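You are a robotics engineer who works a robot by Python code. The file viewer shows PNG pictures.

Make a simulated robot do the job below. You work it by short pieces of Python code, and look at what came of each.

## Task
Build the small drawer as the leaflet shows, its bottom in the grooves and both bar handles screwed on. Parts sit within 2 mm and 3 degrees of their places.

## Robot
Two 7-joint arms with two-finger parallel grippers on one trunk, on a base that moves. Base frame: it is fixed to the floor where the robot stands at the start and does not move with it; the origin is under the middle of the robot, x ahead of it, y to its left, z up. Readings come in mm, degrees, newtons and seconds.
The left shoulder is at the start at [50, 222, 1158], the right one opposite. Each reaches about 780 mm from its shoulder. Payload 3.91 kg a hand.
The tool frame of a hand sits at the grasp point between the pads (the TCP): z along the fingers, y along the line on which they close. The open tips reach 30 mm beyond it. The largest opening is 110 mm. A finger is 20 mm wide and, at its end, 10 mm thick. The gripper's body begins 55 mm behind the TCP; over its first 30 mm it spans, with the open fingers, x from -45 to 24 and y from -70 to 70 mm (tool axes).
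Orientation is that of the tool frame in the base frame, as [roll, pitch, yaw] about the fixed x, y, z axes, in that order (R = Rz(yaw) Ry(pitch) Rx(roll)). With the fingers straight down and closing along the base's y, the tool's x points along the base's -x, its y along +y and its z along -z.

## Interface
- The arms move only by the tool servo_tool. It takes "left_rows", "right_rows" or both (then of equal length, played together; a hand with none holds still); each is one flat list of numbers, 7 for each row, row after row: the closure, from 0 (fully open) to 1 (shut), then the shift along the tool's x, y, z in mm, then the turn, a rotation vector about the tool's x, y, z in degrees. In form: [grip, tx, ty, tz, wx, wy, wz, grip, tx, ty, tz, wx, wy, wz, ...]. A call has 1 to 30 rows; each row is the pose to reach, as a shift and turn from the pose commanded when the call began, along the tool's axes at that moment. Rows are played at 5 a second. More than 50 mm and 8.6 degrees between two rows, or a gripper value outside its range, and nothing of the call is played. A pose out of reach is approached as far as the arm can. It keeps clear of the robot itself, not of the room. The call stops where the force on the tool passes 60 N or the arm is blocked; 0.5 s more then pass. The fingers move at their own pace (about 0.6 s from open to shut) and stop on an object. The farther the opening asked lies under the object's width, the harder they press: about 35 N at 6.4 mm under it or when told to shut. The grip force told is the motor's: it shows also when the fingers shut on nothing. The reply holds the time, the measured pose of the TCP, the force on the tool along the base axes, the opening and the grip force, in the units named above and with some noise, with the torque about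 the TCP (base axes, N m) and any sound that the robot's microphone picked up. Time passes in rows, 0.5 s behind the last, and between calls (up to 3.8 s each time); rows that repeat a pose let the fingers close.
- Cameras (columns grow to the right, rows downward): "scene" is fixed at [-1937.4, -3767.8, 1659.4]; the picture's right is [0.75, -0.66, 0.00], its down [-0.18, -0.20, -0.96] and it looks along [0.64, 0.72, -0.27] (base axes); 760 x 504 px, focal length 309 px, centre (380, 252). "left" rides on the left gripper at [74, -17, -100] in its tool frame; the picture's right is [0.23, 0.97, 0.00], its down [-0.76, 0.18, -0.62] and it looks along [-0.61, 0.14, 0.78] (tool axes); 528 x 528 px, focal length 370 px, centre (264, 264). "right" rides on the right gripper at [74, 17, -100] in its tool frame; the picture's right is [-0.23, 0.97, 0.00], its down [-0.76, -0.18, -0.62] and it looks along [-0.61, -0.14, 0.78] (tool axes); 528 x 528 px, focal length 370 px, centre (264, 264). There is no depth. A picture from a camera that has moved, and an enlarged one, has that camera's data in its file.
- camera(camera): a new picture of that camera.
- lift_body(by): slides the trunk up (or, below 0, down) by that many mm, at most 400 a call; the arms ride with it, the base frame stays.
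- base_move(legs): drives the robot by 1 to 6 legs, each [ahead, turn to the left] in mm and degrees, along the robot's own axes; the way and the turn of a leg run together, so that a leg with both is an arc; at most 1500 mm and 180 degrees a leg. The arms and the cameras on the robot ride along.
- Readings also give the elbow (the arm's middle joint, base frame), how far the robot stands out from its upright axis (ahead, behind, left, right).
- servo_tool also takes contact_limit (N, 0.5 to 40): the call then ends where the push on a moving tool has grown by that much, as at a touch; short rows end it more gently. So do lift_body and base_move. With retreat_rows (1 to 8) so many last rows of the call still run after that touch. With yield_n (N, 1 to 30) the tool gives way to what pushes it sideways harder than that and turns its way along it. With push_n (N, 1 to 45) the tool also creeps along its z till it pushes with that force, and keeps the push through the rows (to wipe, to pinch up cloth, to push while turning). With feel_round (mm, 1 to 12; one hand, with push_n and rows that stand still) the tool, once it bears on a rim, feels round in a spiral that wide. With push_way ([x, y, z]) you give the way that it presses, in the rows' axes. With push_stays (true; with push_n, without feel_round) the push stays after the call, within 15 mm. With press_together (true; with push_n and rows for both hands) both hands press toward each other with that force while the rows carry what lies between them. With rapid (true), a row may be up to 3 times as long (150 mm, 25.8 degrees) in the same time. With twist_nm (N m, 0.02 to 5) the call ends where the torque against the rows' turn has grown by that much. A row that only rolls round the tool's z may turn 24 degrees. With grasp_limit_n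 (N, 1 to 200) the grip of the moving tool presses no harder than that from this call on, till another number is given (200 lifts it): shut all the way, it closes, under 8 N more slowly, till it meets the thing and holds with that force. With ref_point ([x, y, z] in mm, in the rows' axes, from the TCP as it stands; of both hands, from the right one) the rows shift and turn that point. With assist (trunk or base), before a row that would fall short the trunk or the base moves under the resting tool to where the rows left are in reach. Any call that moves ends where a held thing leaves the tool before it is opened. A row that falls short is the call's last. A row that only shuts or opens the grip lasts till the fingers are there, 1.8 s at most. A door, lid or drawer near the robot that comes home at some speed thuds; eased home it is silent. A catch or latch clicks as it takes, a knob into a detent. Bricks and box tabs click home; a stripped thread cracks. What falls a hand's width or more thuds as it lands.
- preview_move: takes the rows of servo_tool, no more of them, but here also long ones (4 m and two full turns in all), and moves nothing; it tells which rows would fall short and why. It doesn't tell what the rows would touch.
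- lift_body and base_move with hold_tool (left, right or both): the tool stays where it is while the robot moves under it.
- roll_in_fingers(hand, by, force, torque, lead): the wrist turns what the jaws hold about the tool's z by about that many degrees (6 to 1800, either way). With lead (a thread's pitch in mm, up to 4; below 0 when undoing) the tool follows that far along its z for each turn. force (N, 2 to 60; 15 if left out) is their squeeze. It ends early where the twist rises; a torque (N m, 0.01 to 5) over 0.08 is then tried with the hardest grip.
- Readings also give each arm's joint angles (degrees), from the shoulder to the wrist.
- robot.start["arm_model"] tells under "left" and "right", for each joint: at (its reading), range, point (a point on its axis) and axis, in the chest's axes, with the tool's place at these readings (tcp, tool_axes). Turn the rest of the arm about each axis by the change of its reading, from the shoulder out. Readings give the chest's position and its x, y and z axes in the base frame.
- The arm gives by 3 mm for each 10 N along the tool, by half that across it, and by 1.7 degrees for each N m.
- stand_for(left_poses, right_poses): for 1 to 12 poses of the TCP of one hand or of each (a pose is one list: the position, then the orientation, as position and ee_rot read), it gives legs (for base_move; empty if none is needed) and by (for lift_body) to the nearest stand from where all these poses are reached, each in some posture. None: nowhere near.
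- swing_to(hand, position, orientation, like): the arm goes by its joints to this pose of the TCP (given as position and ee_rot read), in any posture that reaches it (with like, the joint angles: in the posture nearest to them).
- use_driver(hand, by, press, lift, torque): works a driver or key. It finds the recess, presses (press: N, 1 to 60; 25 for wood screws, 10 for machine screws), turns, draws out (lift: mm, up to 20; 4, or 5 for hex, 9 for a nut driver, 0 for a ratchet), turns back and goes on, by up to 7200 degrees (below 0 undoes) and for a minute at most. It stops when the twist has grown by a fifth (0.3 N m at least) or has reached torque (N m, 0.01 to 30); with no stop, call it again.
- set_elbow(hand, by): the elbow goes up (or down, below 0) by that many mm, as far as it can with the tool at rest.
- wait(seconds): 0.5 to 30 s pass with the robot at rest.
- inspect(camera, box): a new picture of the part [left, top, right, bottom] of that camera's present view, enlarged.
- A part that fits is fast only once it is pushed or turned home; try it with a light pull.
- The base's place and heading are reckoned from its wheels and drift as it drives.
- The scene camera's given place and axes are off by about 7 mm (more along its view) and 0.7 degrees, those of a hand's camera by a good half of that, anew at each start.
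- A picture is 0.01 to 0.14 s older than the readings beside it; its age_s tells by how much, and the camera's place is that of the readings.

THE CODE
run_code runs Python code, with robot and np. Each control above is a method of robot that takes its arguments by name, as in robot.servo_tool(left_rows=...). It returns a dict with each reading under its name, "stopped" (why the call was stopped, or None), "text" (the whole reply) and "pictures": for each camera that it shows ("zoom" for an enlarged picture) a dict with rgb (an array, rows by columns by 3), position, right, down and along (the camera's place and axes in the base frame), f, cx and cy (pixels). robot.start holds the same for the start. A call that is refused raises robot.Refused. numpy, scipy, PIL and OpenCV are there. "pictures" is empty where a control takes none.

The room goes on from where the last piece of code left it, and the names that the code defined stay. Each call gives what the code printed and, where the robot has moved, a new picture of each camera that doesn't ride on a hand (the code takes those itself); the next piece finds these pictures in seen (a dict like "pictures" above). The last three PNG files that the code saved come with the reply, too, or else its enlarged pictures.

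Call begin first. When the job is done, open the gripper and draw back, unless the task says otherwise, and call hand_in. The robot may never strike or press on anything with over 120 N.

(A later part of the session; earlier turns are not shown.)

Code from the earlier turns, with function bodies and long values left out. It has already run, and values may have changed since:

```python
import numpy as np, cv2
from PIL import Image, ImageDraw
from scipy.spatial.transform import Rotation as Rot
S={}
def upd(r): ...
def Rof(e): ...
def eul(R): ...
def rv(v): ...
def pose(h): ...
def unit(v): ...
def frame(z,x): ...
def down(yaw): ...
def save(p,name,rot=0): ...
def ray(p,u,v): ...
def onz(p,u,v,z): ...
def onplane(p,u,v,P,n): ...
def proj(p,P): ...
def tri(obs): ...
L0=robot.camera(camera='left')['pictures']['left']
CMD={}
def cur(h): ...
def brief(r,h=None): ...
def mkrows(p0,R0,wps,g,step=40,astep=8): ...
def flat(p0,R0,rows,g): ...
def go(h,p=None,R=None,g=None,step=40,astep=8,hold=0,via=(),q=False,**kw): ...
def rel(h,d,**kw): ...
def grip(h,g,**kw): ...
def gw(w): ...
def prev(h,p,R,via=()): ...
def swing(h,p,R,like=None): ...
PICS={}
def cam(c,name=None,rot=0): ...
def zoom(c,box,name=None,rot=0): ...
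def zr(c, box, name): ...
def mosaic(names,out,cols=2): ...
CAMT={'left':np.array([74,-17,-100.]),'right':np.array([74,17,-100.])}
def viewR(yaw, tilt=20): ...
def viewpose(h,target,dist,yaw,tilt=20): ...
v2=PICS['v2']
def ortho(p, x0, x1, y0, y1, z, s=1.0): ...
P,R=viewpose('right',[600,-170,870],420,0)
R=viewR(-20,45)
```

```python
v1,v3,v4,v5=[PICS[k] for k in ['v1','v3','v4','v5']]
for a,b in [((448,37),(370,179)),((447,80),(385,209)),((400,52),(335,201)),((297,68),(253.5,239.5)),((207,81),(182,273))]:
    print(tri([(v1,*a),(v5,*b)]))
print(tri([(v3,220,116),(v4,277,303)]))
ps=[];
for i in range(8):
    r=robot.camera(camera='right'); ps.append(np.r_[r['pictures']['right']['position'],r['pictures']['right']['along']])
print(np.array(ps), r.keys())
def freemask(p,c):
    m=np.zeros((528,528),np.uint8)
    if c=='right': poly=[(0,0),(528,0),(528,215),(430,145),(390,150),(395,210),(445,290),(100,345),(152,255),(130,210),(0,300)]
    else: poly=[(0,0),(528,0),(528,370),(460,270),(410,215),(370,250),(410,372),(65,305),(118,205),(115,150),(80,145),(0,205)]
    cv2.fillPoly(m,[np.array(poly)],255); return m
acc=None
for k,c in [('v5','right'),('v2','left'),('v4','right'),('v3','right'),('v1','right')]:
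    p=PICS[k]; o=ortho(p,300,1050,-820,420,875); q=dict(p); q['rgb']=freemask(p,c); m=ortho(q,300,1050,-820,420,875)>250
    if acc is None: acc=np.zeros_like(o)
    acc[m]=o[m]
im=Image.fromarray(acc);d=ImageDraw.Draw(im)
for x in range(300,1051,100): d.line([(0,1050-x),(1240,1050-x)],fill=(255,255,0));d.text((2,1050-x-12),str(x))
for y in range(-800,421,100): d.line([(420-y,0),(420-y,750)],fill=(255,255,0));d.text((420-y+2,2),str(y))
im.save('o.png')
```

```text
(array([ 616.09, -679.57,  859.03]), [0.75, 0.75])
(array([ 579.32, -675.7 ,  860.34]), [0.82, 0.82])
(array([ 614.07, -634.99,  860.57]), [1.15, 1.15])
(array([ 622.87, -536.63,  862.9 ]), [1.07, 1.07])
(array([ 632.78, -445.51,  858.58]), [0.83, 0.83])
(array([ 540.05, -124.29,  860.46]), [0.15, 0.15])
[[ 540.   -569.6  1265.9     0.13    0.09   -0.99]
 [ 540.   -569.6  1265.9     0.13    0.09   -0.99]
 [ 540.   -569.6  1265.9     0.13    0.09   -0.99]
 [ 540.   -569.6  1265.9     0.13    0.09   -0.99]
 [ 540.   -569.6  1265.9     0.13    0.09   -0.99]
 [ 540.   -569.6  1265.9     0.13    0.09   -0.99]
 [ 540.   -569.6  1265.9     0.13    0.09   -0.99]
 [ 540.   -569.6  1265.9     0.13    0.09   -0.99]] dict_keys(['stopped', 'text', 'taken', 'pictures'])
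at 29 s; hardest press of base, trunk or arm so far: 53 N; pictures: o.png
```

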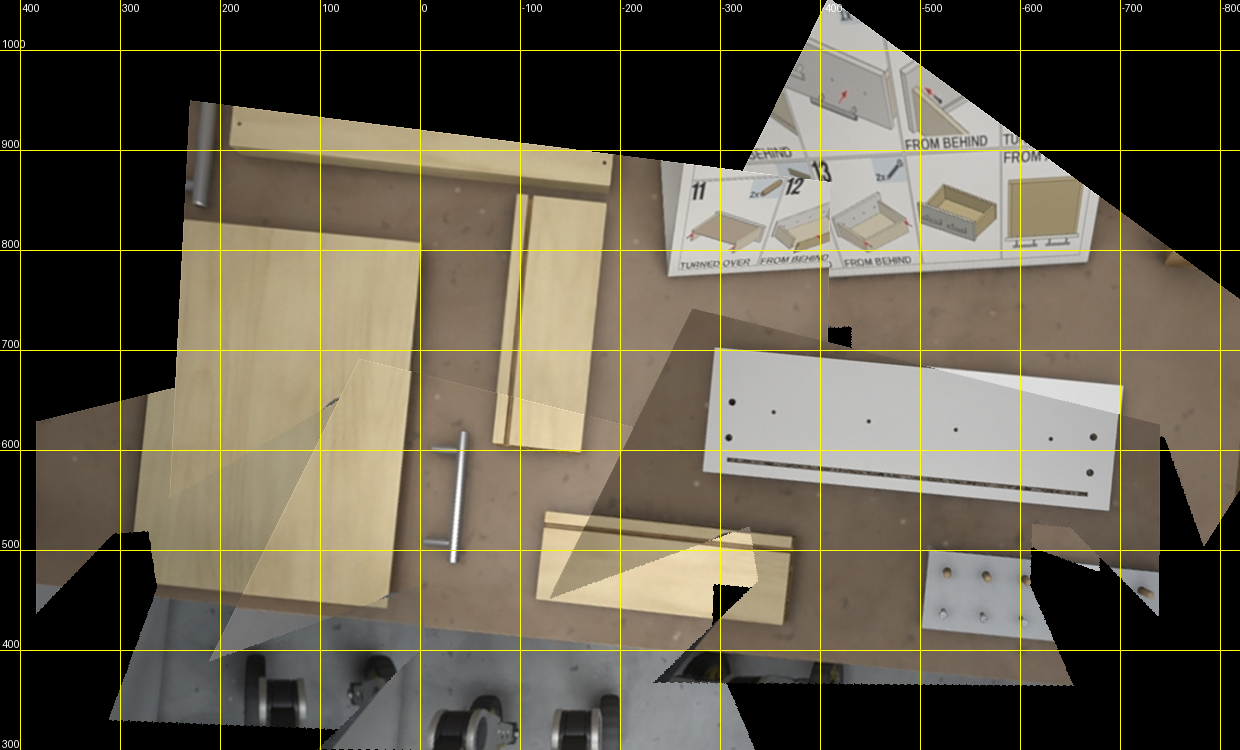

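```python
zoom('scene',[318,208,362,237],'z1')
zoom('scene',[343,218,383,244],'z2')
zoom('scene',[378,208,408,238],'z3')
```

```text
at 29 s; hardest press of base, trunk or arm so far: 53 N; pictures: z1.png, z2.png, z3.png
```

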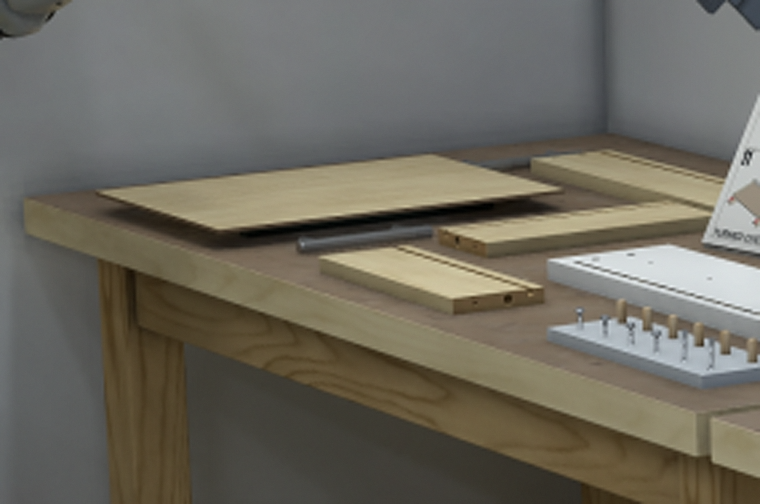

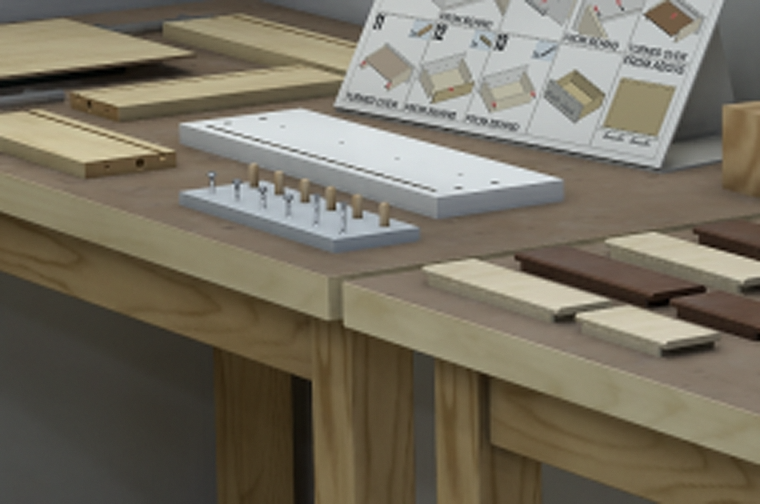

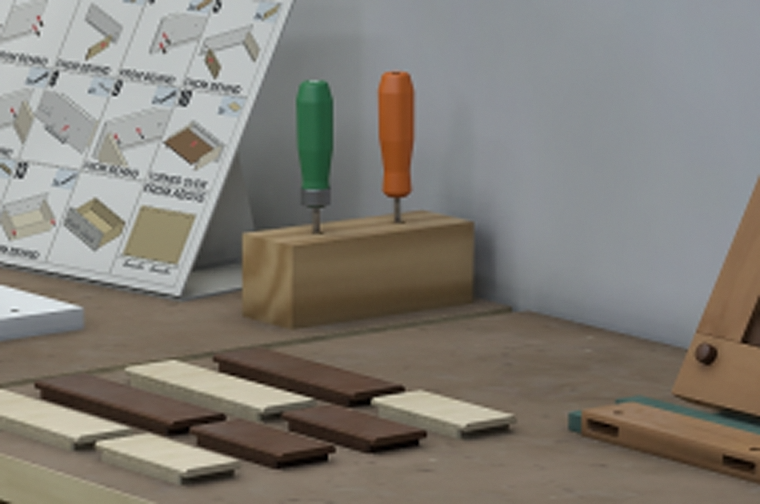

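```python
import time
lib = r'''
from scipy.optimize import least_squares
AM=robot.start['arm_model']
def _rot(a,t):
    K=np.array([[0,-a[2],a[1]],[a[2],0,-a[0]],[-a[1],a[0],0]]); return np.eye(3)+np.sin(t)*K+(1-np.cos(t))*K@K
_M={h:(np.array(AM[h]['at']),np.array(AM[h]['point']),np.array([unit(a) for a in AM[h]['axis']]),np.array(AM[h]['tcp']),np.array(AM[h]['tool_axes']).T,np.array(AM[h]['range'])) for h in AM}
def fk(h,q):
    at,P,A,tcp,T,_=_M[h]; R=np.eye(3);t=np.zeros(3);pts=[];axs=[]
    for i in range(7):
        pts.append(R@P[i]+t);axs.append(R@A[i])
        Ri=_rot(A[i],np.radians(q[i]-at[i])); t=t+R@(P[i]-Ri@P[i]); R=R@Ri
    return R@tcp+t,R@T,np.array(pts),np.array(axs)
def chest(): return np.array(S['chest position'],float),np.array(S['chest axes'],float).T
def mkchest(x,y,hd,z=1158): return np.array([x,y,z],float),rv([0,0,hd])
def ik(h,p,R,q0,ch=None,it=80):
    c,C=ch or chest(); p=C.T@(np.array(p,float)-c);R=C.T@R; q=np.array(q0,float);rg=_M[h][5]
    for k in range(it):
        pp,RR,pts,axs=fk(h,q)
        e=np.r_[(p-pp)/300,Rot.from_matrix(R@RR.T).as_rotvec()]
        if np.linalg.norm(e)<1e-3: break
        J=np.vstack([np.cross(axs,pp-pts).T/300,axs.T])
        if np.linalg.norm(e)>0.5: e=e*0.5/np.linalg.norm(e)
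        free=np.ones(7,bool)
        for _ in range(3):
            Jf=J*free; dq=np.degrees(Jf.T@np.linalg.solve(Jf@Jf.T+1e-3*np.eye(6),e))
            bad=((q<=rg[:,0]+1e-6)&(dq<0))|((q>=rg[:,1]-1e-6)&(dq>0))
            if not bad.any(): break
            free&=~bad
        q=np.clip(q+dq,rg[:,0],rg[:,1])
    return q,np.linalg.norm(e)<3e-3,C@pts[3]+c
def margin(h,q):
    rg=_M[h][5]; return float(np.min(np.minimum(q-rg[:,0],rg[:,1]-q)))
def iks(h,p,R,ch=None,n=30,show=True,seed=0):
    rng=np.random.default_rng(seed);rg=_M[h][5];out=[]
    for i in range(n):
        q,ok,el=ik(h,p,R,rng.uniform(rg[:,0],rg[:,1])*0.8+0.1*(rg[:,0]+rg[:,1]),ch,50)
        if ok: out.append((margin(h,q),q,el))
    out.sort(key=lambda t:-t[0])
    if show:
        for m,q,el in out[:show if type(show) is int else 5]: print('   m%.0f'%m,q.round(0),el.round(0))
        if not out: print('   none')
    return out
'''
open('lib2.py','w').write(lib); exec(lib)
c,C=chest()
for h in ['left','right']:
    p,R,pts,_=fk(h,S[h+'_joint angles']); print(C@p+c,S[h+'_position'],eul(C@R),S[h+'_ee_rot'],C@pts[3]+c,S[h+'_elbow'])
    print(np.linalg.norm(pts[3]-pts[1]),np.linalg.norm(pts[5]-pts[3]))
    print(fk(h,np.zeros(7))[:3])
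t=time.time(); iks('right',[450,-300,900],down(0),show=12); print(time.time()-t)
```

```text
[ 525.38  133.85 1171.05] [525.2, 134.5, 1170.8] [-179.79  -19.95   -0.1 ] [-179.7, -20.0, -0.1] [ 262.17  342.1  1331.14] [261.1, 341.0, 1332.9]
298.25820304332643 288.6241919095689
(array([  50.01,  222.09, -775.52]), array([[-1., -0., -0.],
       [-0.,  1., -0.],
       [ 0., -0., -1.]]), array([[  50.  ,  157.8 ,    0.  ],
       [  50.  ,  222.2 ,    0.  ],
       [  50.01,  222.21,  -89.29],
       [  70.02,  222.14, -297.59],
       [  50.02,  222.19, -389.69],
       [  50.04,  222.14, -585.52],
       [  50.02,  222.12, -640.52]]))
[ 561.29 -559.85 1142.06] [561.0, -558.8, 1142.7] [179.08 -43.21 -19.3 ] [179.0, -43.2, -19.2] [ 155.48 -491.5  1234.22] [156.0, -491.0, 1233.6]
298.31089451609625 288.681333541023
(array([  50.1 , -222.12, -775.63]), array([[-1.,  0.,  0.],
       [ 0.,  1.,  0.],
       [-0.,  0., -1.]]), array([[  50.  , -157.8 ,    0.  ],
       [  50.  , -222.2 ,    0.  ],
       [  49.99, -222.16,  -89.31],
       [  70.05, -222.2 , -297.64],
       [  50.05, -222.16, -389.77],
       [  50.08, -222.13, -585.63],
       [  50.1 , -222.12, -640.63]]))
   m22 [  62.   57.  -66.   99. -105.   93.   38.] [ 211. -462. 1082.]
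   m21 [ 107.   54. -126.   99.   97.  -67. -140.] [ 233. -454. 1202.]
   m19 [ 108.   54. -128.   99.  -82.   66.   40.] [ 234. -453. 1205.]
   m11 [  46.   50.  -42.   99.   65. -104. -146.] [ 206. -442. 1029.]
   m10 [  45.   49.  -40.   99. -117.  105.   33.] [ 206. -439. 1024.]
   m6 [-56. 141.  24.  99. -63.  48.  33.] [ 256. -405. 1276.]
   m5 [  40.   45.  -32.   99.   58. -110. -150.] [ 205. -424. 1001.]
   m5 [  40.   44.  -31.   99. -123.  110.   30.] [ 205. -423. 1000.]
   m4 [  40.   44.  -31.   99. -123.  111.   30.] [ 205. -422.  999.]
   m3 [-54. 144.  20.  99. -58.  45.  31.] [ 260. -393. 1286.]
   m3 [118. -20. 144.  99.  62.  47. -55.] [ 309. -132. 1278.]
   m1 [ 120.   46. -146.   99.  -71.   55.   37.] [ 247. -428. 1251.]
0.9440515041351318
at 29 s; hardest press of base, trunk or arm so far: 53 N; pictures: none, as the robot has not moved
```

```python
out=iks('right',[400,-330,1150],down(0),show=8)
q,ok,el=ik('right',[400,-330,1150],down(0),[100,55,-100,100,-90,90,30]); print(q,ok,el)
try:
    swing('right',[400,-330,1150],down(0),like=q)
except robot.Refused as e: print('refused',e)
print(S['right_elbow'],S['stands out'])
```

```text
m21 [-25. 126.  38. 100. -57.  92.  30.] [ 142. -457. 1318.]
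   m19 [ -30.  122.   46.  100.  119.  -96. -148.] [ 149. -466. 1300.]
   m15 [-37. 119.  57. 100. -64. 100.  34.] [ 157. -474. 1280.]
   m15 [ 143.   61. -123.  100.  -64.  100.   34.] [ 157. -474. 1279.]
   m14 [-39. 119.  59. 100. -65. 101.  35.] [ 159. -475. 1275.]
   m12 [-17. 135.  23. 100. -48.  84.  23.] [ 130. -429. 1359.]
   m12 [-17. 135.  23. 100. -48.  84.  23.] [ 130. -429. 1359.]
   m8 [ 153.   56. -139.  100.  122.  -94. -149.] [ 144. -461. 1311.]
[117.98  64.16 -90.63  99.83 -72.97 111.8   38.91] True [ 181.55 -481.7  1227.64]
R [400.8, -330.1, 1150.6] [-179.9, -0.1, 0.0] F [1.1, 0.3, 0.8] T [0.0, -0.04, 0.01] w 110.0 g 0.0
   >> None | hardest press of base, trunk or arm so far: 53 N / stops so far: 1
  q [-18.7, 131.7, 27.2, 99.5, -51.0, 86.1, 25.0]
[134.7, -440.4, 1346.4] [580.0, 293.0, 415.0, 512.0]
at 35 s; hardest press of base, trunk or arm so far: 53 N; pictures: scene
```

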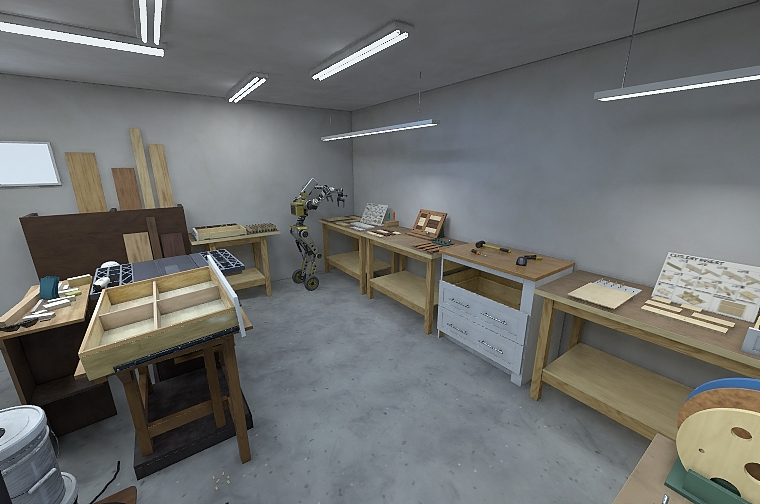

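```python
def base(legs,**kw):
    r=upd(robot.base_move(legs=[[float(a),float(b)] for a,b in legs],**kw)); CMD.clear(); brief(r); print('base',r['robot x, y, heading'],r['chest position'],r['stands out']); return r
def lift(by,**kw):
    r=upd(robot.lift_body(by=float(by),**kw)); CMD.clear(); brief(r); print('chest',r['chest position'],r['trunk travel left (down, up)']); return r
lift(70)
base([[0,-74],[420,0],[0,69]])
```

```text
L [524.5, 134.4, 1240.2] [-179.7, -20.0, -0.1] F [0.4, -0.7, 0.3] T [-0.02, 0.07, -0.01] w 110.0 g 0.1
R [399.7, -329.7, 1219.2] [-179.9, 0.0, 0.0] F [-0.2, -0.3, 0.1] T [-0.02, 0.01, -0.02] w 110.0 g 0.1
   >> None | hardest press of base, trunk or arm so far: 53 N / stops so far: 1
chest [0.3, -0.2, 1226.2] [-470.0, 13.0]
L [643.4, -340.3, 1240.6] [-179.9, -20.0, -7.1] F [0.9, 0.2, -0.8] T [-0.01, 0.0, 0.0] w 110.0 g 0.0
R [462.8, -787.5, 1220.2] [180.0, 0.0, -7.0] F [0.3, -0.4, -0.1] T [0.02, 0.06, 0.01] w 110.0 g 0.1
   >> None | hardest press of base, trunk or arm so far: 53 N / stops so far: 1
base [107.6, -406.6, -7.2] [106.4, -410.4, 1227.8] [580.0, 293.0, 414.0, 512.0]
at 45 s; hardest press of base, trunk or arm so far: 53 N; pictures: scene
```

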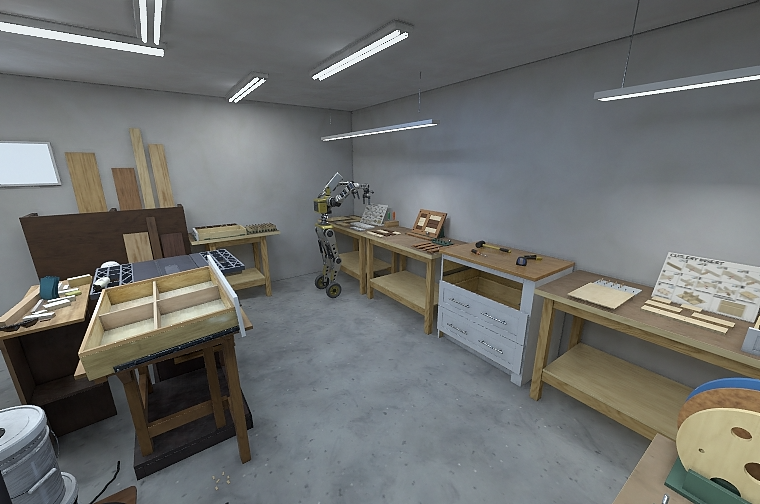

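```python
go('left',[500,-150,1100],down(0)); print(S['left_joint angles'],S['left_elbow'])
out=iks('right',[480,-680,1080],down(0),show=10)
cands=[o for o in out if o[1][1]<90 and abs(o[1][6])<100]
print(cands[0])
swing('right',[480,-680,1080],down(0),like=cands[0][1]); print(S['right_elbow'])
A=[]
for i in range(10):
    r=upd(robot.wait(seconds=0.5)); A.append(r['right_position']+r['right_ee_rot']+r['right_joint angles']+r['chest position'])
A=np.array(A);A[:,3]%=360;print(A.mean(0),A.std(0))
```

```text
L [499.1, -150.3, 1100.8] [179.6, -0.2, -0.2] F [-0.2, 0.3, 0.0] T [0.0, -0.02, 0.01] w 110.0 g 0.1
   >> None | left joints allow a turn about the tool's z of: [220.0, -120.0] / hardest press of base, trunk or arm so far: 53 N / stops so far: 1
[130.6, 71.0, -123.7, 120.6, -76.6, 88.0, 52.4] [307.9, 67.7, 1295.9]
   m26 [ 104.   55.  -99.  113.   98.  -89. -130.] [ 281. -889. 1272.]
   m25 [ 122.   51. -122.  113.  -74.   78.   48.] [ 276. -877. 1327.]
   m11 [-46. 136.  42. 113. -66.  68.  44.] [ 274. -854. 1373.]
   m6 [-41. 141.  34. 113. -61.  62.  41.] [ 273. -835. 1398.]
   m6 [-60. 128.  61. 113. -75.  79.  48.] [ 277. -879. 1320.]
   m5 [ 137.   42. -142.  113.  117.  -64. -138.] [ 273. -844. 1387.]
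   m2 [ 67.  49. -53. 113. -97. 113.  51.] [ 296. -873. 1159.]
   m2 [ 139.   40. -145.  113.  -61.   62.   41.] [ 273. -836. 1397.]
   m0 [ -36.  147.   27.  113.  126.  -56. -144.] [ 273. -812. 1423.]
   m0 [-36. 147.  26. 113. -53.  55.  36.] [ 273. -809. 1425.]
(25.423063219960426, array([ 122.05,   51.09, -121.58,  113.24,  -73.96,   77.52,   47.88]), array([ 276.32, -876.53, 1326.81]))
R [480.6, -680.6, 1080.8] [180.0, 0.1, 0.1] F [0.2, -0.2, -0.4] T [0.0, 0.02, -0.01] w 110.0 g 0.1
   >> None | hardest press of base, trunk or arm so far: 53 N / stops so far: 1
  q [118.8, 52.2, -117.1, 113.1, -75.5, 80.1, 48.5]
[274.9, -879.1, 1315.3]
[ 480.44 -680.3  1080.61  180.      0.1     0.1   118.7    52.2  -117.1   113.2   -75.5    80.1    48.5   107.6  -409.   1228.9 ] [0.05 0.   0.03 0.   0.   0.   0.   0.   0.   0.   0.   0.   0.   0.   0.   0.  ]
at 57 s; hardest press of base, trunk or arm so far: 53 N; pictures: scene
```

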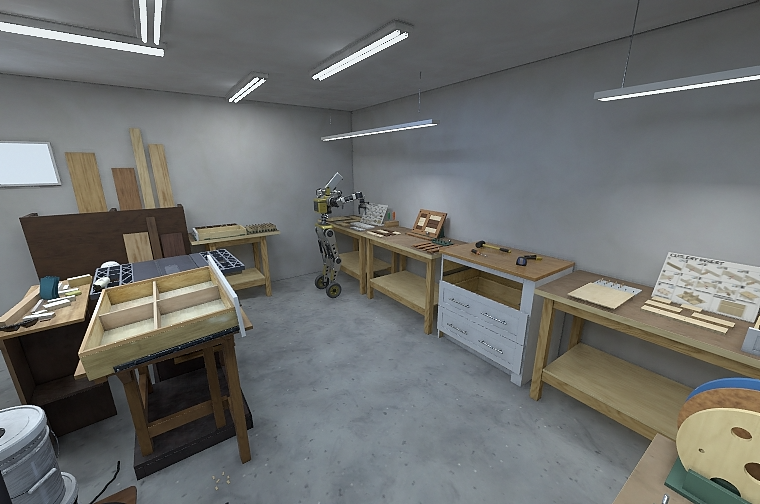

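```python
lib = r'''
EXT={}
def nominal_ext(h):
    r=upd(robot.wait(seconds=0.5)); p=robot.camera(camera=h)['pictures'][h]; P,R=pose(h)
    Rc=np.column_stack([p['right'],p['down'],p['along']])
    return R.T@(np.array(p['position'])-P),R.T@Rc
CAL={'left':np.zeros(6),'right':np.zeros(6)}
def fixp(p,h,cal=None):
    # apply calibration (shift and turn in the camera's own axes)
    cal=CAL[h] if cal is None else cal
    q=dict(p)
    if 'raw' not in q: q['raw']=(np.array(p['position'],float),np.column_stack([p['right'],p['down'],p['along']]))
    o,Rc=q['raw']; U,_,Vt=np.linalg.svd(Rc); Rc=U@Vt
    q['position']=o+Rc@cal[:3]; Rn=Rc@rv(cal[3:6]); q['right'],q['down'],q['along']=Rn.T; q['h']=h
    return q
def rest(t=0.5): return upd(robot.wait(seconds=t))
def cam(c,name=None,rot=0):
    p=robot.camera(camera=c)['pictures'][c]
    if c!='scene': p=fixp(p,c); p['tcp']={h:pose(h) for h in ('left','right')}
    if name: PICS[name]=p; save(p,name+'.png',rot)
    return p
def zoom(c,box,name=None,rot=0):
    p=robot.inspect(camera=c,box=[float(x) for x in box])['pictures']['zoom']
    if c!='scene': p=fixp(p,c); p['tcp']={h:pose(h) for h in ('left','right')}
    if name: PICS[name]=p; save(p,name+'.png',rot)
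    return p
def zat(c,P,half=44,name=None,base=None,rot=0):
    b=base or cam(c); u,v=proj(b,P)
    u=float(np.clip(round(u),half,528-half));v=float(np.clip(round(v),half,528-half))
    return zoom(c,[u-half,v-half,u+half,v+half],name,rot)
def freemask(c):
    m=np.zeros((528,528),np.uint8)
    if c=='right': poly=[(0,0),(528,0),(528,215),(430,145),(390,150),(395,210),(445,285),(100,340),(152,255),(130,210),(0,300)]
    else: poly=[(0,0),(528,0),(528,370),(460,270),(410,215),(370,250),(410,367),(65,300),(118,205),(115,150),(80,145),(0,205)]
    cv2.fillPoly(m,[np.array(poly)],255); return cv2.erode(m,np.ones((15,15),np.uint8),borderValue=0)
FM={c:freemask(c) for c in ('left','right')}
def visible(b,P):
    u,v=proj(b,P); return 8<u<520 and 8<v<520 and FM[b['h']][int(v),int(u)]>0 and (np.array(P)-b['position'])@b['along']>0
def darkblob(p,P,rmm,search=6,frac=0.8):
    # centre of the dark spot nearest to the projection of P
    g=np.asarray(p['rgb']).astype(np.float32).mean(2); g=cv2.GaussianBlur(g,(0,0),1.0)
    u,v=proj(p,P); s=p['f']/((np.array(P)-p['position'])@p['along'])
    w=int((rmm+search)*s); u0,v0=max(0,int(u)-w),max(0,int(v)-w); sub=g[v0:int(v)+w,u0:int(u)+w]
    if sub.size==0: return None
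    bg=np.percentile(sub,60); m=(sub<bg*frac).astype(np.uint8)
    cs,_=cv2.findContours(m,cv2.RETR_EXTERNAL,cv2.CHAIN_APPROX_NONE); best=None
    for c in cs:
        hull=cv2.convexHull(c); M=cv2.moments(hull); a=M['m00']
        if a<0.3*np.pi*(rmm*s)**2 or a>2.5*np.pi*(rmm*s)**2: continue
        x,y,ww,hh=cv2.boundingRect(c)
        if x==0 or y==0 or x+ww>=sub.shape[1] or y+hh>=sub.shape[0]: continue
        cu,cv_=M['m10']/a+u0+0.5,M['m01']/a+v0+0.5; d=np.hypot(cu-u,cv_-v)
        if best is None or d<best[0]: best=(d,cu,cv_,2*np.sqrt(a/np.pi)/s)
    return None if best is None else best[1:]
'''
open('lib3.py','w').write(lib); exec(lib)
P,R=viewpose('right',[600,-560,860],330,-5,22)
go('right',P,R,q=True); rest(); b=cam('right','a')
print(onz(b,264,150,860))
H0=np.array([[616.1,-679.6,860],[579.3,-675.7,860],[614.1,-635,860],[622.9,-538.6,860],[632.8,-445.5,860],[641,-350,860],[651,-306,860],[615,-303,860]])
print(proj(b,H0))
```

```text
[ 606.68 -533.51  860.  ]
[[439.05  80.6 ]
 [441.77 130.08]
 [382.06 101.97]
 [264.15 128.76]
 [159.14 150.88]
 [ 60.69 173.93]
 [ 14.85 177.34]
 [ 29.84 215.54]]
at 59 s; hardest press of base, trunk or arm so far: 53 N; pictures: scene, a.png
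```

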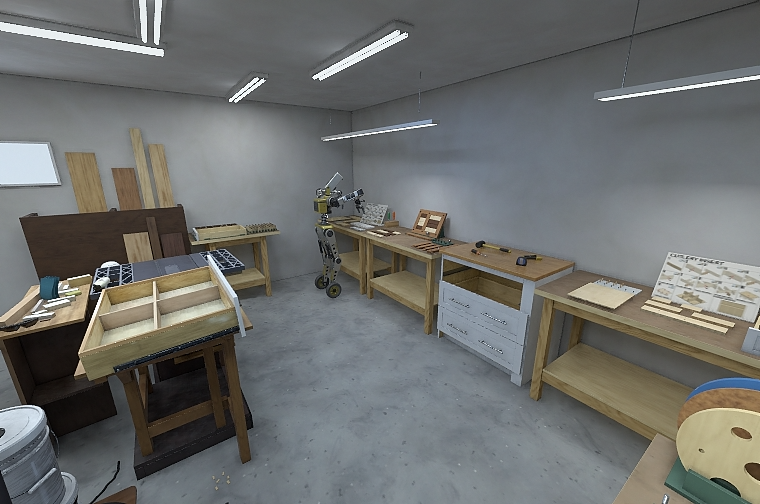

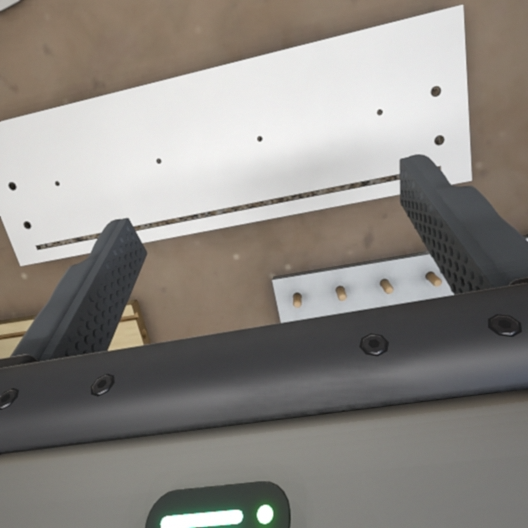

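```python
H0=np.array([onz(b,*uv,860) for uv in [(436,91),(439,140),(380,112),(260,139),(159,161),(57.5,183.5),(12,186),(27,225)]]); print(H0)
HR=[4,4,2.3,2.3,2.3,2.3,4,4]
OBS=[]
def collect(h,H=None,store=None):
    H=H0 if H is None else H; store=OBS if store is None else store
    rest(); b=cam(h); got=[]
    for i,P in enumerate(H):
        if not visible(b,P): continue
        z=zat(h,P,base=b); d=darkblob(z,P,HR[i],search=9)
        if d: 
            zz={k:v for k,v in z.items() if k!='rgb'}; store.append((h,i,zz,d[0],d[1])); got.append((i,round(d[2],1)))
    print(h,len(store),got)
collect('right')
zat('right',H0[0],name='z')
for tgt,dist,yaw,tilt in [([600,-640,860],230,-5,10),([600,-640,860],240,50,15),([600,-620,860],260,100,15),([590,-600,860],250,-60,15),([560,-620,860],230,0,0),([620,-560,860],240,0,35)]:
    P,R=viewpose('right',tgt,dist,yaw,tilt)
    go('right',P,R,q=True); collect('right')
```

```text
[[ 609.41 -676.18  860.  ]
 [ 572.37 -672.39  860.  ]
 [ 607.25 -631.93  860.  ]
 [ 616.16 -532.86  860.  ]
 [ 624.91 -442.19  860.  ]
 [ 634.14 -343.16  860.  ]
 [ 644.77 -299.42  860.  ]
 [ 607.6  -295.83  860.  ]]
right 7 [(0, np.float64(8.8)), (2, np.float64(5.2)), (3, np.float64(5.1)), (4, np.float64(5.0)), (5, np.float64(4.9)), (6, np.float64(8.1)), (7, np.float64(7.9))]
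right 11 [(0, np.float64(9.3)), (1, np.float64(8.9)), (2, np.float64(5.4)), (3, np.float64(5.3))]
right 14 [(0, np.float64(8.7)), (1, np.float64(8.5)), (2, np.float64(5.4))]
right 17 [(0, np.float64(8.3)), (1, np.float64(8.3)), (2, np.float64(5.2))]
right 20 [(2, np.float64(5.5)), (3, np.float64(5.0)), (4, np.float64(4.6))]
right 20 []
right 22 [(3, np.float64(5.1)), (5, np.float64(4.8))]
at 75 s; hardest press of base, trunk or arm so far: 53 N; pictures: scene, z.png
```

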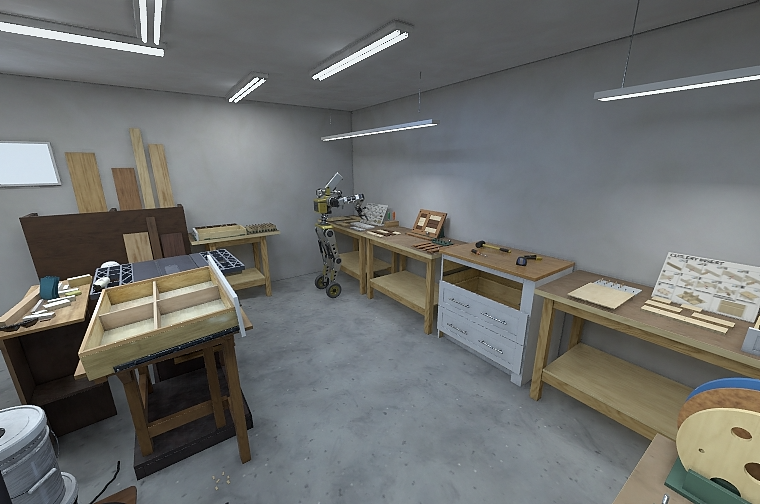

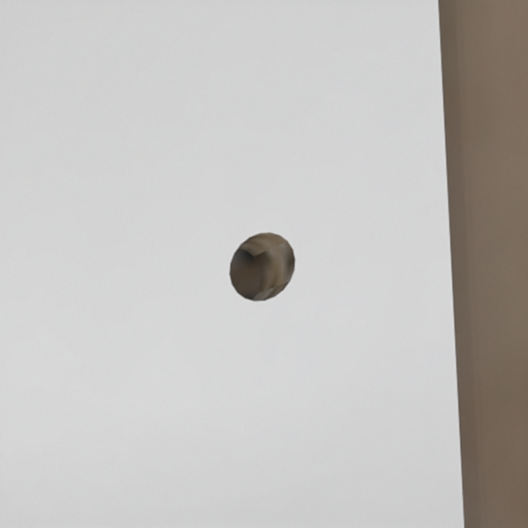

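```python
def lookpose(h,target,dist,az,el,roll=0,off=17):
    # camera at distance dist from target, looking along azimuth az, down by el (90 = straight down); target appears 'off' deg off the tool z
    d=np.array([np.cos(np.radians(az))*np.cos(np.radians(el)),np.sin(np.radians(az))*np.cos(np.radians(el)),-np.sin(np.radians(el))])
    up=np.array([np.cos(np.radians(az))*np.sin(np.radians(el)),np.sin(np.radians(az))*np.sin(np.radians(el)),np.cos(np.radians(el))])
    R=frame(d,up)@rv([0,0,roll])@rv([0,off,0])
    c=np.array(target,float)-d*dist
    return c-R@CAMT[h],R
for tgt,dist,az,el,roll in [([600,-640,860],250,0,50,0),([600,-600,860],250,70,50,0),([600,-640,860],250,-45,55,30),([610,-600,860],260,20,60,60),([610,-630,860],200,0,85,0)]:
    P,R=lookpose('right',tgt,dist,az,el,roll); print(P)
    go('right',P,R,q=True); collect('right')
go('right',[450,-720,1080],down(0),q=True)
for tgt,dist,az,el,roll in [([620,-400,860],320,0,88,0),([620,-340,860],230,0,80,0),([620,-340,860],240,-60,85,0),([620,-350,860],250,-100,80,0),([620,-350,860],250,50,85,0),([620,-340,860],250,0,50,0),([620,-380,860],250,-70,50,0),([620,-330,860],250,40,55,-30),([620,-360,860],260,-20,60,-60),([620,-330,860],200,0,85,0)]:
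    P,R=lookpose('left',tgt,dist,az,el,roll); print(P)
    go('left',P,R,q=True); collect('left')
print(S['left_elbow'])
```

```text
[ 482.87 -623.    934.99]
right 26 [(0, np.float64(8.2)), (2, np.float64(4.9)), (3, np.float64(4.7)), (4, np.float64(4.6))]
[ 543.96 -704.25  934.99]
right 30 [(0, np.float64(8.2)), (2, np.float64(4.9)), (3, np.float64(4.7)), (4, np.float64(4.6))]
[ 555.35 -545.16  952.98]
right 30 []
[ 522.81 -584.41  980.59]
right 30 []
[ 561.42 -613.    938.8 ]
right 33 [(0, np.float64(9.0)), (2, np.float64(5.3)), (3, np.float64(5.2))]
[ 571.42 -417.   1061.16]
left 40 [(1, np.float64(8.0)), (2, np.float64(5.0)), (3, np.float64(5.1)), (4, np.float64(5.3)), (5, np.float64(5.4)), (6, np.float64(9.2)), (7, np.float64(9.0))]
[ 559.53 -357.    963.81]
left 43 [(5, np.float64(5.5)), (6, np.float64(9.3)), (7, np.float64(9.1))]
[ 579.24 -303.41  978.65]
left 44 [(7, np.float64(9.0))]
[ 614.36 -284.07  983.51]
left 44 []
[ 598.99 -401.48  988.61]
left 47 [(5, np.float64(5.4)), (6, np.float64(9.3)), (7, np.float64(9.2))]
[ 502.87 -357.    934.99]
left 47 []
[ 563.96 -275.75  934.99]
left 47 []
[ 567.25 -420.58  952.98]
left 51 [(4, np.float64(4.8)), (5, np.float64(4.7)), (6, np.float64(7.8)), (7, np.float64(8.2))]
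[ 532.81 -375.59  980.59]
left 51 []
[ 571.42 -347.    938.8 ]
left 54 [(5, np.float64(5.5)), (6, np.float64(9.5)), (7, np.float64(9.2))]
[464.3, -92.9, 1256.9]
at 111 s; hardest press of base, trunk or arm so far: 53 N; pictures: scene, 240_zoom.png, 241_zoom.png, 242_zoom.png
```

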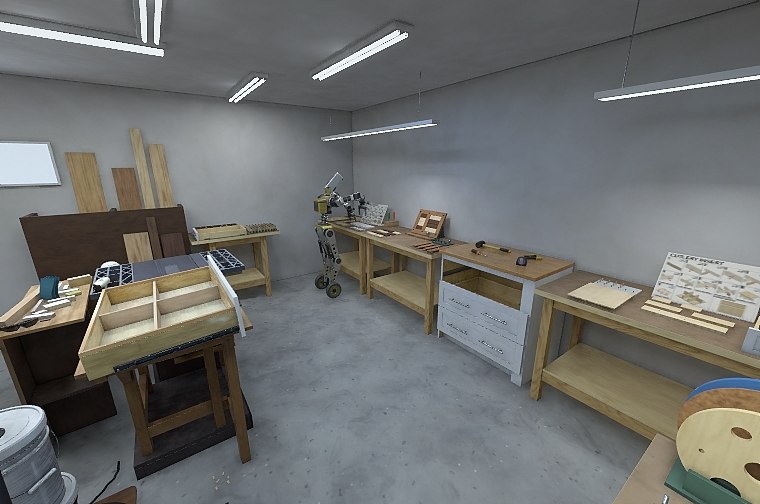

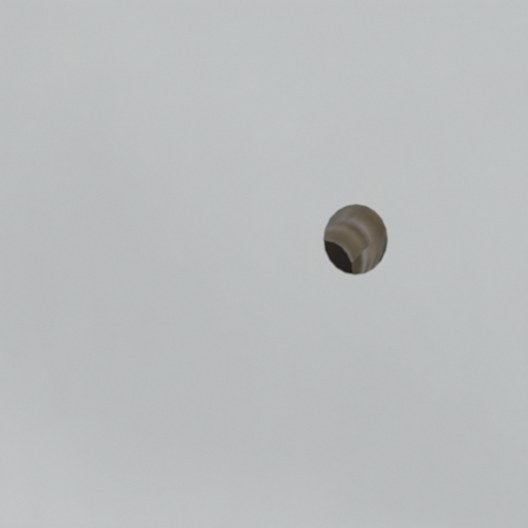

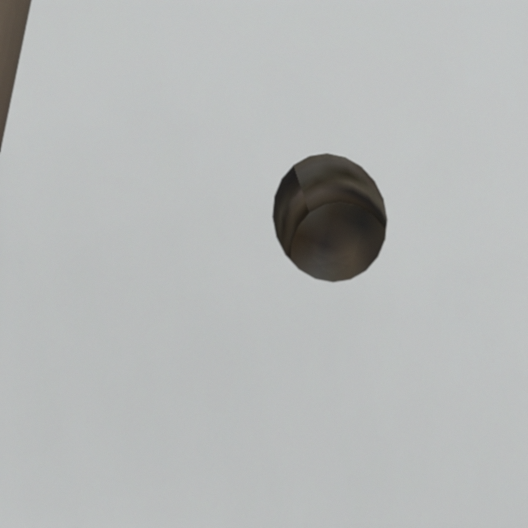

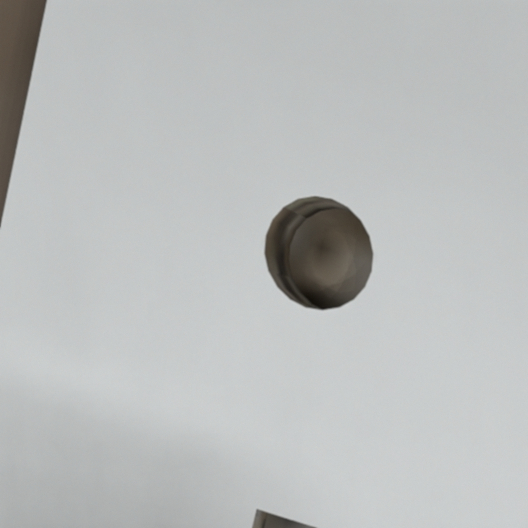

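```python
def ba(OBS,H0,verbose=True):
    n=len(H0)
    def res(x):
        cal={'left':x[:6],'right':x[6:12]};H=x[12:].reshape(n,3);out=[]
        for h,i,p,u,v in OBS:
            q=fixp(p,h,cal[h]); d=(H[i]-q['position'])@q['along']
            out+=list((proj(q,H[i])-[u,v])*d/q['f'])
        pri=np.r_[x[0:3]/4,x[3:6]/.5,x[6:9]/4,x[9:12]/.5]*0.15
        return np.r_[out,pri]
    s=least_squares(res,np.r_[np.zeros(12),H0.ravel()],loss='soft_l1',f_scale=0.5)
    e=res(s.x)[:-12].reshape(-1,2)
    if verbose:
        print('rms',np.sqrt((e**2).mean()));print(s.x[:6],s.x[6:12]);print(s.x[12:].reshape(n,3))
        print([(o[0][0],o[1],round(float(np.hypot(*r)),2)) for o,r in zip(OBS,e)])
        cov=np.linalg.inv(s.jac.T@s.jac)*(e**2).mean(); print('sd',np.sqrt(np.diag(cov))[:15])
    return s.x[:6],s.x[6:12],s.x[12:].reshape(n,3)
cl,cr,H=ba(OBS,H0)
```

```text
rms 0.5209938943982038
[ 2.7  -0.39  1.84  0.23  0.04 -0.25] [ 1.85  1.68 -5.11  0.39 -0.46  0.19]
[[ 609.86 -673.68  875.1 ]
 [ 573.71 -670.01  876.07]
 [ 607.96 -630.41  876.01]
 [ 617.65 -534.43  876.53]
 [ 626.6  -446.3   876.1 ]
 [ 636.05 -350.81  876.52]
 [ 646.15 -309.01  877.24]
 [ 610.19 -305.35  876.95]]
[('r', 0, 0.46), ('r', 2, 0.33), ('r', 3, 0.15), ('r', 4, 0.34), ('r', 5, 0.14), ('r', 6, 0.15), ('r', 7, 0.17), ('r', 0, 0.23), ('r', 1, 0.08), ('r', 2, 0.28), ('r', 3, 0.72), ('r', 0, 0.49), ('r', 1, 0.49), ('r', 2, 0.66), ('r', 0, 2.02), ('r', 1, 1.78), ('r', 2, 1.79), ('r', 2, 0.5), ('r', 3, 0.76), ('r', 4, 1.03), ('r', 3, 1.58), ('r', 5, 0.32), ('r', 0, 0.19), ('r', 2, 0.34), ('r', 3, 0.6), ('r', 4, 0.19), ('r', 0, 0.2), ('r', 2, 0.36), ('r', 3, 0.63), ('r', 4, 0.2), ('r', 0, 0.66), ('r', 2, 0.89), ('r', 3, 1.51), ('l', 1, 0.03), ('l', 2, 0.26), ('l', 3, 0.14), ('l', 4, 0.28), ('l', 5, 0.4), ('l',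 6, 0.26), ('l', 7, 0.18), ('l', 5, 0.98), ('l', 6, 0.87), ('l', 7, 0.91), ('l', 7, 0.25), ('l', 5, 0.82), ('l', 6, 0.78), ('l', 7, 0.88), ('l', 4, 0.3), ('l', 5, 0.8), ('l', 6, 0.82), ('l', 7, 0.67), ('l', 5, 0.46), ('l', 6, 0.54), ('l', 7, 0.38)]
sd [0.93 0.84 0.87 0.17 0.17 0.12 0.75 0.82 0.66 0.15 0.14 0.11 0.46 0.49 1.06]
at 111 s; hardest press of base, trunk or arm so far: 53 N; pictures: none, as the robot has not moved
```

```python
def ba2(OBS,H0,usef=1,usek=1):
    n=len(H0)
    def res(x):
        cal={'left':x[:6],'right':x[6:12]};ex={'left':x[12:14],'right':x[14:16]};H=x[16:].reshape(n,3);out=[]
        for h,i,p,u,v in OBS:
            q=fixp(p,h,cal[h]); D=H[i]-q['position'];d=D@q['along'];a=np.array([D@q['right'],D@q['down']])/d
            a=a*(1+usef*ex[h][0]+usek*ex[h][1]*(a@a))
            out+=list((a-[(u-q['cx'])/q['f'],(v-q['cy'])/q['f']])*d)
        pri=np.r_[x[0:3]/4,x[3:6]/.5,x[6:9]/4,x[9:12]/.5,x[12:16]/.1]*0.15
        return np.r_[out,pri]
    s=least_squares(res,np.r_[np.zeros(16),H0.ravel()])
    e=res(s.x)[:-16].reshape(-1,2)
    print('rms',np.sqrt((e**2).mean()));print(s.x[:6],s.x[6:12],s.x[12:16]*100);print(s.x[16:].reshape(n,3))
    print([(o[0][0],o[1],round(float(np.hypot(*r)),2)) for o,r in zip(OBS,e)])
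ba2(OBS,H,1,0);ba2(OBS,H,1,1)
```

```text
rms 0.4731333094062091
[ 2.77  2.43 -5.21  0.72  0.07 -0.18] [ 1.97  0.58 -1.32  0.14 -0.46  0.3 ] [ 2.66  0.   -1.61  0.  ]
[[ 609.34 -673.58  875.49]
 [ 573.23 -670.23  875.15]
 [ 607.59 -630.5   876.13]
 [ 617.48 -534.92  876.84]
 [ 626.54 -446.81  876.6 ]
 [ 636.28 -351.09  877.07]
 [ 646.67 -308.64  877.39]
 [ 610.19 -305.15  877.51]]
[('r', 0, 0.13), ('r', 2, 0.19), ('r', 3, 0.05), ('r', 4, 0.1), ('r', 5, 0.32), ('r', 6, 0.14), ('r', 7, 0.56), ('r', 0, 0.18), ('r', 1, 0.15), ('r', 2, 0.23), ('r', 3, 0.33), ('r', 0, 1.03), ('r', 1, 0.96), ('r', 2, 1.1), ('r', 0, 1.25), ('r', 1, 1.16), ('r', 2, 1.15), ('r', 2, 0.95), ('r', 3, 0.99), ('r', 4, 1.28), ('r', 3, 1.28), ('r', 5, 0.48), ('r', 0, 0.07), ('r', 2, 0.32), ('r', 3, 0.63), ('r', 4, 0.46), ('r', 0, 0.06), ('r', 2, 0.34), ('r', 3, 0.66), ('r', 4, 0.48), ('r', 0, 0.85), ('r', 2, 0.84), ('r', 3, 1.08), ('l', 1, 0.06), ('l', 2, 0.18), ('l', 3, 0.3), ('l', 4, 0.22), ('l', 5, 0.54), ('l', 6, 0.22), ('l', 7, 0.2), ('l', 5, 0.91), ('l', 6, 0.9), ('l', 7, 0.77), ('l', 7, 0.49), ('l', 5, 0.64), ('l', 6, 0.52), ('l', 7, 0.57), ('l', 4, 0.21), ('l', 5, 0.73), ('l', 6, 0.76), ('l', 7, 0.69), ('l', 5, 0.42), ('l', 6, 0.56), ('l', 7, 0.65)]
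rms 0.469706010864675
[ 2.79  2.83 -6.28  0.79  0.07 -0.18] [ 2.04  0.4  -1.03  0.12 -0.45  0.27] [ 3.13 -0.2  -1.41 -0.89]
[[ 609.4  -673.62  875.54]
 [ 573.22 -670.28  875.03]
 [ 607.58 -630.53  876.08]
 [ 617.43 -534.97  876.7 ]
 [ 626.42 -446.95  876.69]
 [ 636.28 -351.13  877.17]
 [ 646.74 -308.56  877.48]
 [ 610.16 -305.1   877.55]]
[('r', 0, 0.22), ('r', 2, 0.22), ('r', 3, 0.09), ('r', 4, 0.19), ('r', 5, 0.25), ('r', 6, 0.1), ('r', 7, 0.57), ('r', 0, 0.24), ('r', 1, 0.16), ('r', 2, 0.24), ('r', 3, 0.48), ('r', 0, 0.91), ('r', 1, 0.92), ('r', 2, 1.11), ('r', 0, 1.31), ('r', 1, 1.06), ('r', 2, 1.13), ('r', 2, 0.9), ('r', 3, 1.12), ('r', 4, 1.14), ('r', 3, 1.3), ('r', 5, 0.41), ('r', 0, 0.06), ('r', 2, 0.26), ('r', 3, 0.71), ('r', 4, 0.45), ('r', 0, 0.02), ('r', 2, 0.28), ('r', 3, 0.73), ('r', 4, 0.47), ('r', 0, 0.89), ('r', 2, 0.85), ('r', 3, 1.06), ('l', 1, 0.04), ('l', 2, 0.2), ('l', 3, 0.28), ('l', 4, 0.2), ('l', 5, 0.56), ('l', 6, 0.23), ('l', 7, 0.24), ('l', 5, 0.91), ('l', 6, 0.9), ('l', 7, 0.78), ('l', 7, 0.52), ('l', 5, 0.63), ('l', 6, 0.49), ('l', 7, 0.53), ('l', 4, 0.16), ('l', 5, 0.69), ('l', 6, 0.72), ('l', 7, 0.67), ('l', 5, 0.4), ('l', 6, 0.55), ('l', 7, 0.67)]
at 111 s; hardest press of base, trunk or arm so far: 53 N; pictures: none, as the robot has not moved
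```

```python
CAL['left'],CAL['right']=cl,cr; H0=H.copy()
P,R=lookpose('left',[630,-335,876],230,0,85)
go('left',P,R,q=True)
def meas(h,idx):
    rest(); b=cam(h); o=[]
    for i in idx:
        z=zat(h,H0[i],base=b); d=darkblob(z,H0[i],HR[i]); 
        o.append((onz(z,d[0],d[1],H0[i][2])-H0[i])[:2]); uv=np.array([(d[0]-z['cx'])/z['f'],(d[1]-z['cy'])/z['f']])*230
    p,Rm=pose(h)
    print('dp',p-P,'dr',np.degrees(Rot.from_matrix(Rm@R.T).as_rotvec()),'err',np.array(o).mean(0),'img',uv,'ch',S['chest position'],S[h+'_joint angles'])
meas('left',[5,6,7])
for d in [(0,0,0),(1,0,0),(30,0,0),(-30,0,0),(0,30,0),(0,-30,0),(0,0,30),(30,0,0),(-30,0,0),(3,0,0),(-3,0,0)]:
    go('left',P+d,R,q=True); go('left',P,R,q=True); print(d,end=' '); meas('left',[5,6,7])
cam('left','a')
```

```text
dp [-0.2   2.2   1.41] dr [-0.09  0.1  -0.14] err [-0.61 -0.3 ] img [-52.25 -77.23] ch [106.8, -410.4, 1230.9] [102.8, 30.8, -118.9, 110.8, -111.3, 64.8, 93.7]
(0, 0, 0) dp [-0.3   2.2   1.31] dr [-0.09  0.1  -0.24] err [-0.62 -0.36] img [-52.28 -77.31] ch [106.7, -410.4, 1230.9] [102.8, 30.8, -118.9, 110.8, -111.3, 64.8, 93.7]
(1, 0, 0) dp [1.5  0.6  0.61] dr [-0.09  0.1  -0.24] err [0.83 0.73] img [-53.08 -75.59] ch [106.7, -410.4, 1230.9] [102.7, 30.6, -118.8, 110.4, -111.2, 64.7, 93.4]
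(30, 0, 0) dp [ 0.8   1.3  -0.49] dr [-0.09  0.1  -0.24] err [0.82 0.72] img [-53.45 -76.24] ch [106.8, -410.4, 1230.9] [102.1, 30.9, -118.1, 110.4, -111.5, 65.3, 93.4]
(-30, 0, 0) dp [ 0.8   0.7  -0.39] dr [-0.09  0.1  -0.34] err [ 0.14 -0.25] img [-53.1  -76.71] ch [106.7, -410.0, 1228.3] [102.9, 30.8, -118.5, 110.7, -111.0, 65.1, 93.4]
(0, 30, 0) dp [-0.3   1.2   0.11] dr [-0.19  0.1  -0.27] err [ 0.28 -0.24] img [-53.91 -77.74] ch [106.6, -409.4, 1228.1] [102.9, 30.6, -118.7, 110.7, -111.0, 65.0, 93.7]
(0, -30, 0) dp [ 1.6   2.1  -0.59] dr [-0.09  0.1  -0.34] err [0.38 0.32] img [-53.12 -76.57] ch [107.2, -409.7, 1224.8] [103.9, 30.6, -119.1, 110.8, -110.2, 64.7, 93.4]
(0, 0, 30) dp [1.2  0.2  0.21] dr [-0.09  0.1  -0.14] err [-0.55 -0.53] img [-53.87 -76.29] ch [106.8, -408.9, 1230.5] [103.1, 30.4, -119.1, 110.4, -110.9, 64.5, 93.7]
(30, 0, 0) dp [0.6  0.8  2.21] dr [-0.09  0.1  -0.24] err [0.74 0.89] img [-52.94 -76.23] ch [106.9, -408.9, 1230.5] [102.7, 30.9, -118.3, 110.6, -111.0, 65.2, 93.3]
(-30, 0, 0) dp [ 1.1  -0.9   1.81] dr [-0.19  0.   -0.37] err [-0.4   0.32] img [-54.63 -76.03] ch [107.0, -410.5, 1229.2] [103.3, 30.4, -118.7, 110.4, -110.5, 64.9, 93.4]
(3, 0, 0) dp [ 0.8  -0.1   0.41] dr [-0.19  0.   -0.27] err [-0.37  0.34] img [-54.11 -76.08] ch [106.9, -410.5, 1229.2] [103.2, 30.5, -118.7, 110.5, -110.6, 64.9, 93.4]
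(-3, 0, 0) dp [0.8  0.2  0.91] dr [-0.19  0.   -0.37] err [-1.19  0.27] img [-54.3  -76.16] ch [106.9, -410.5, 1229.2] [103.0, 30.5, -118.7, 110.4, -110.8, 64.9, 93.4]
at 130 s; hardest press of base, trunk or arm so far: 53 N; pictures: scene, a.png
```

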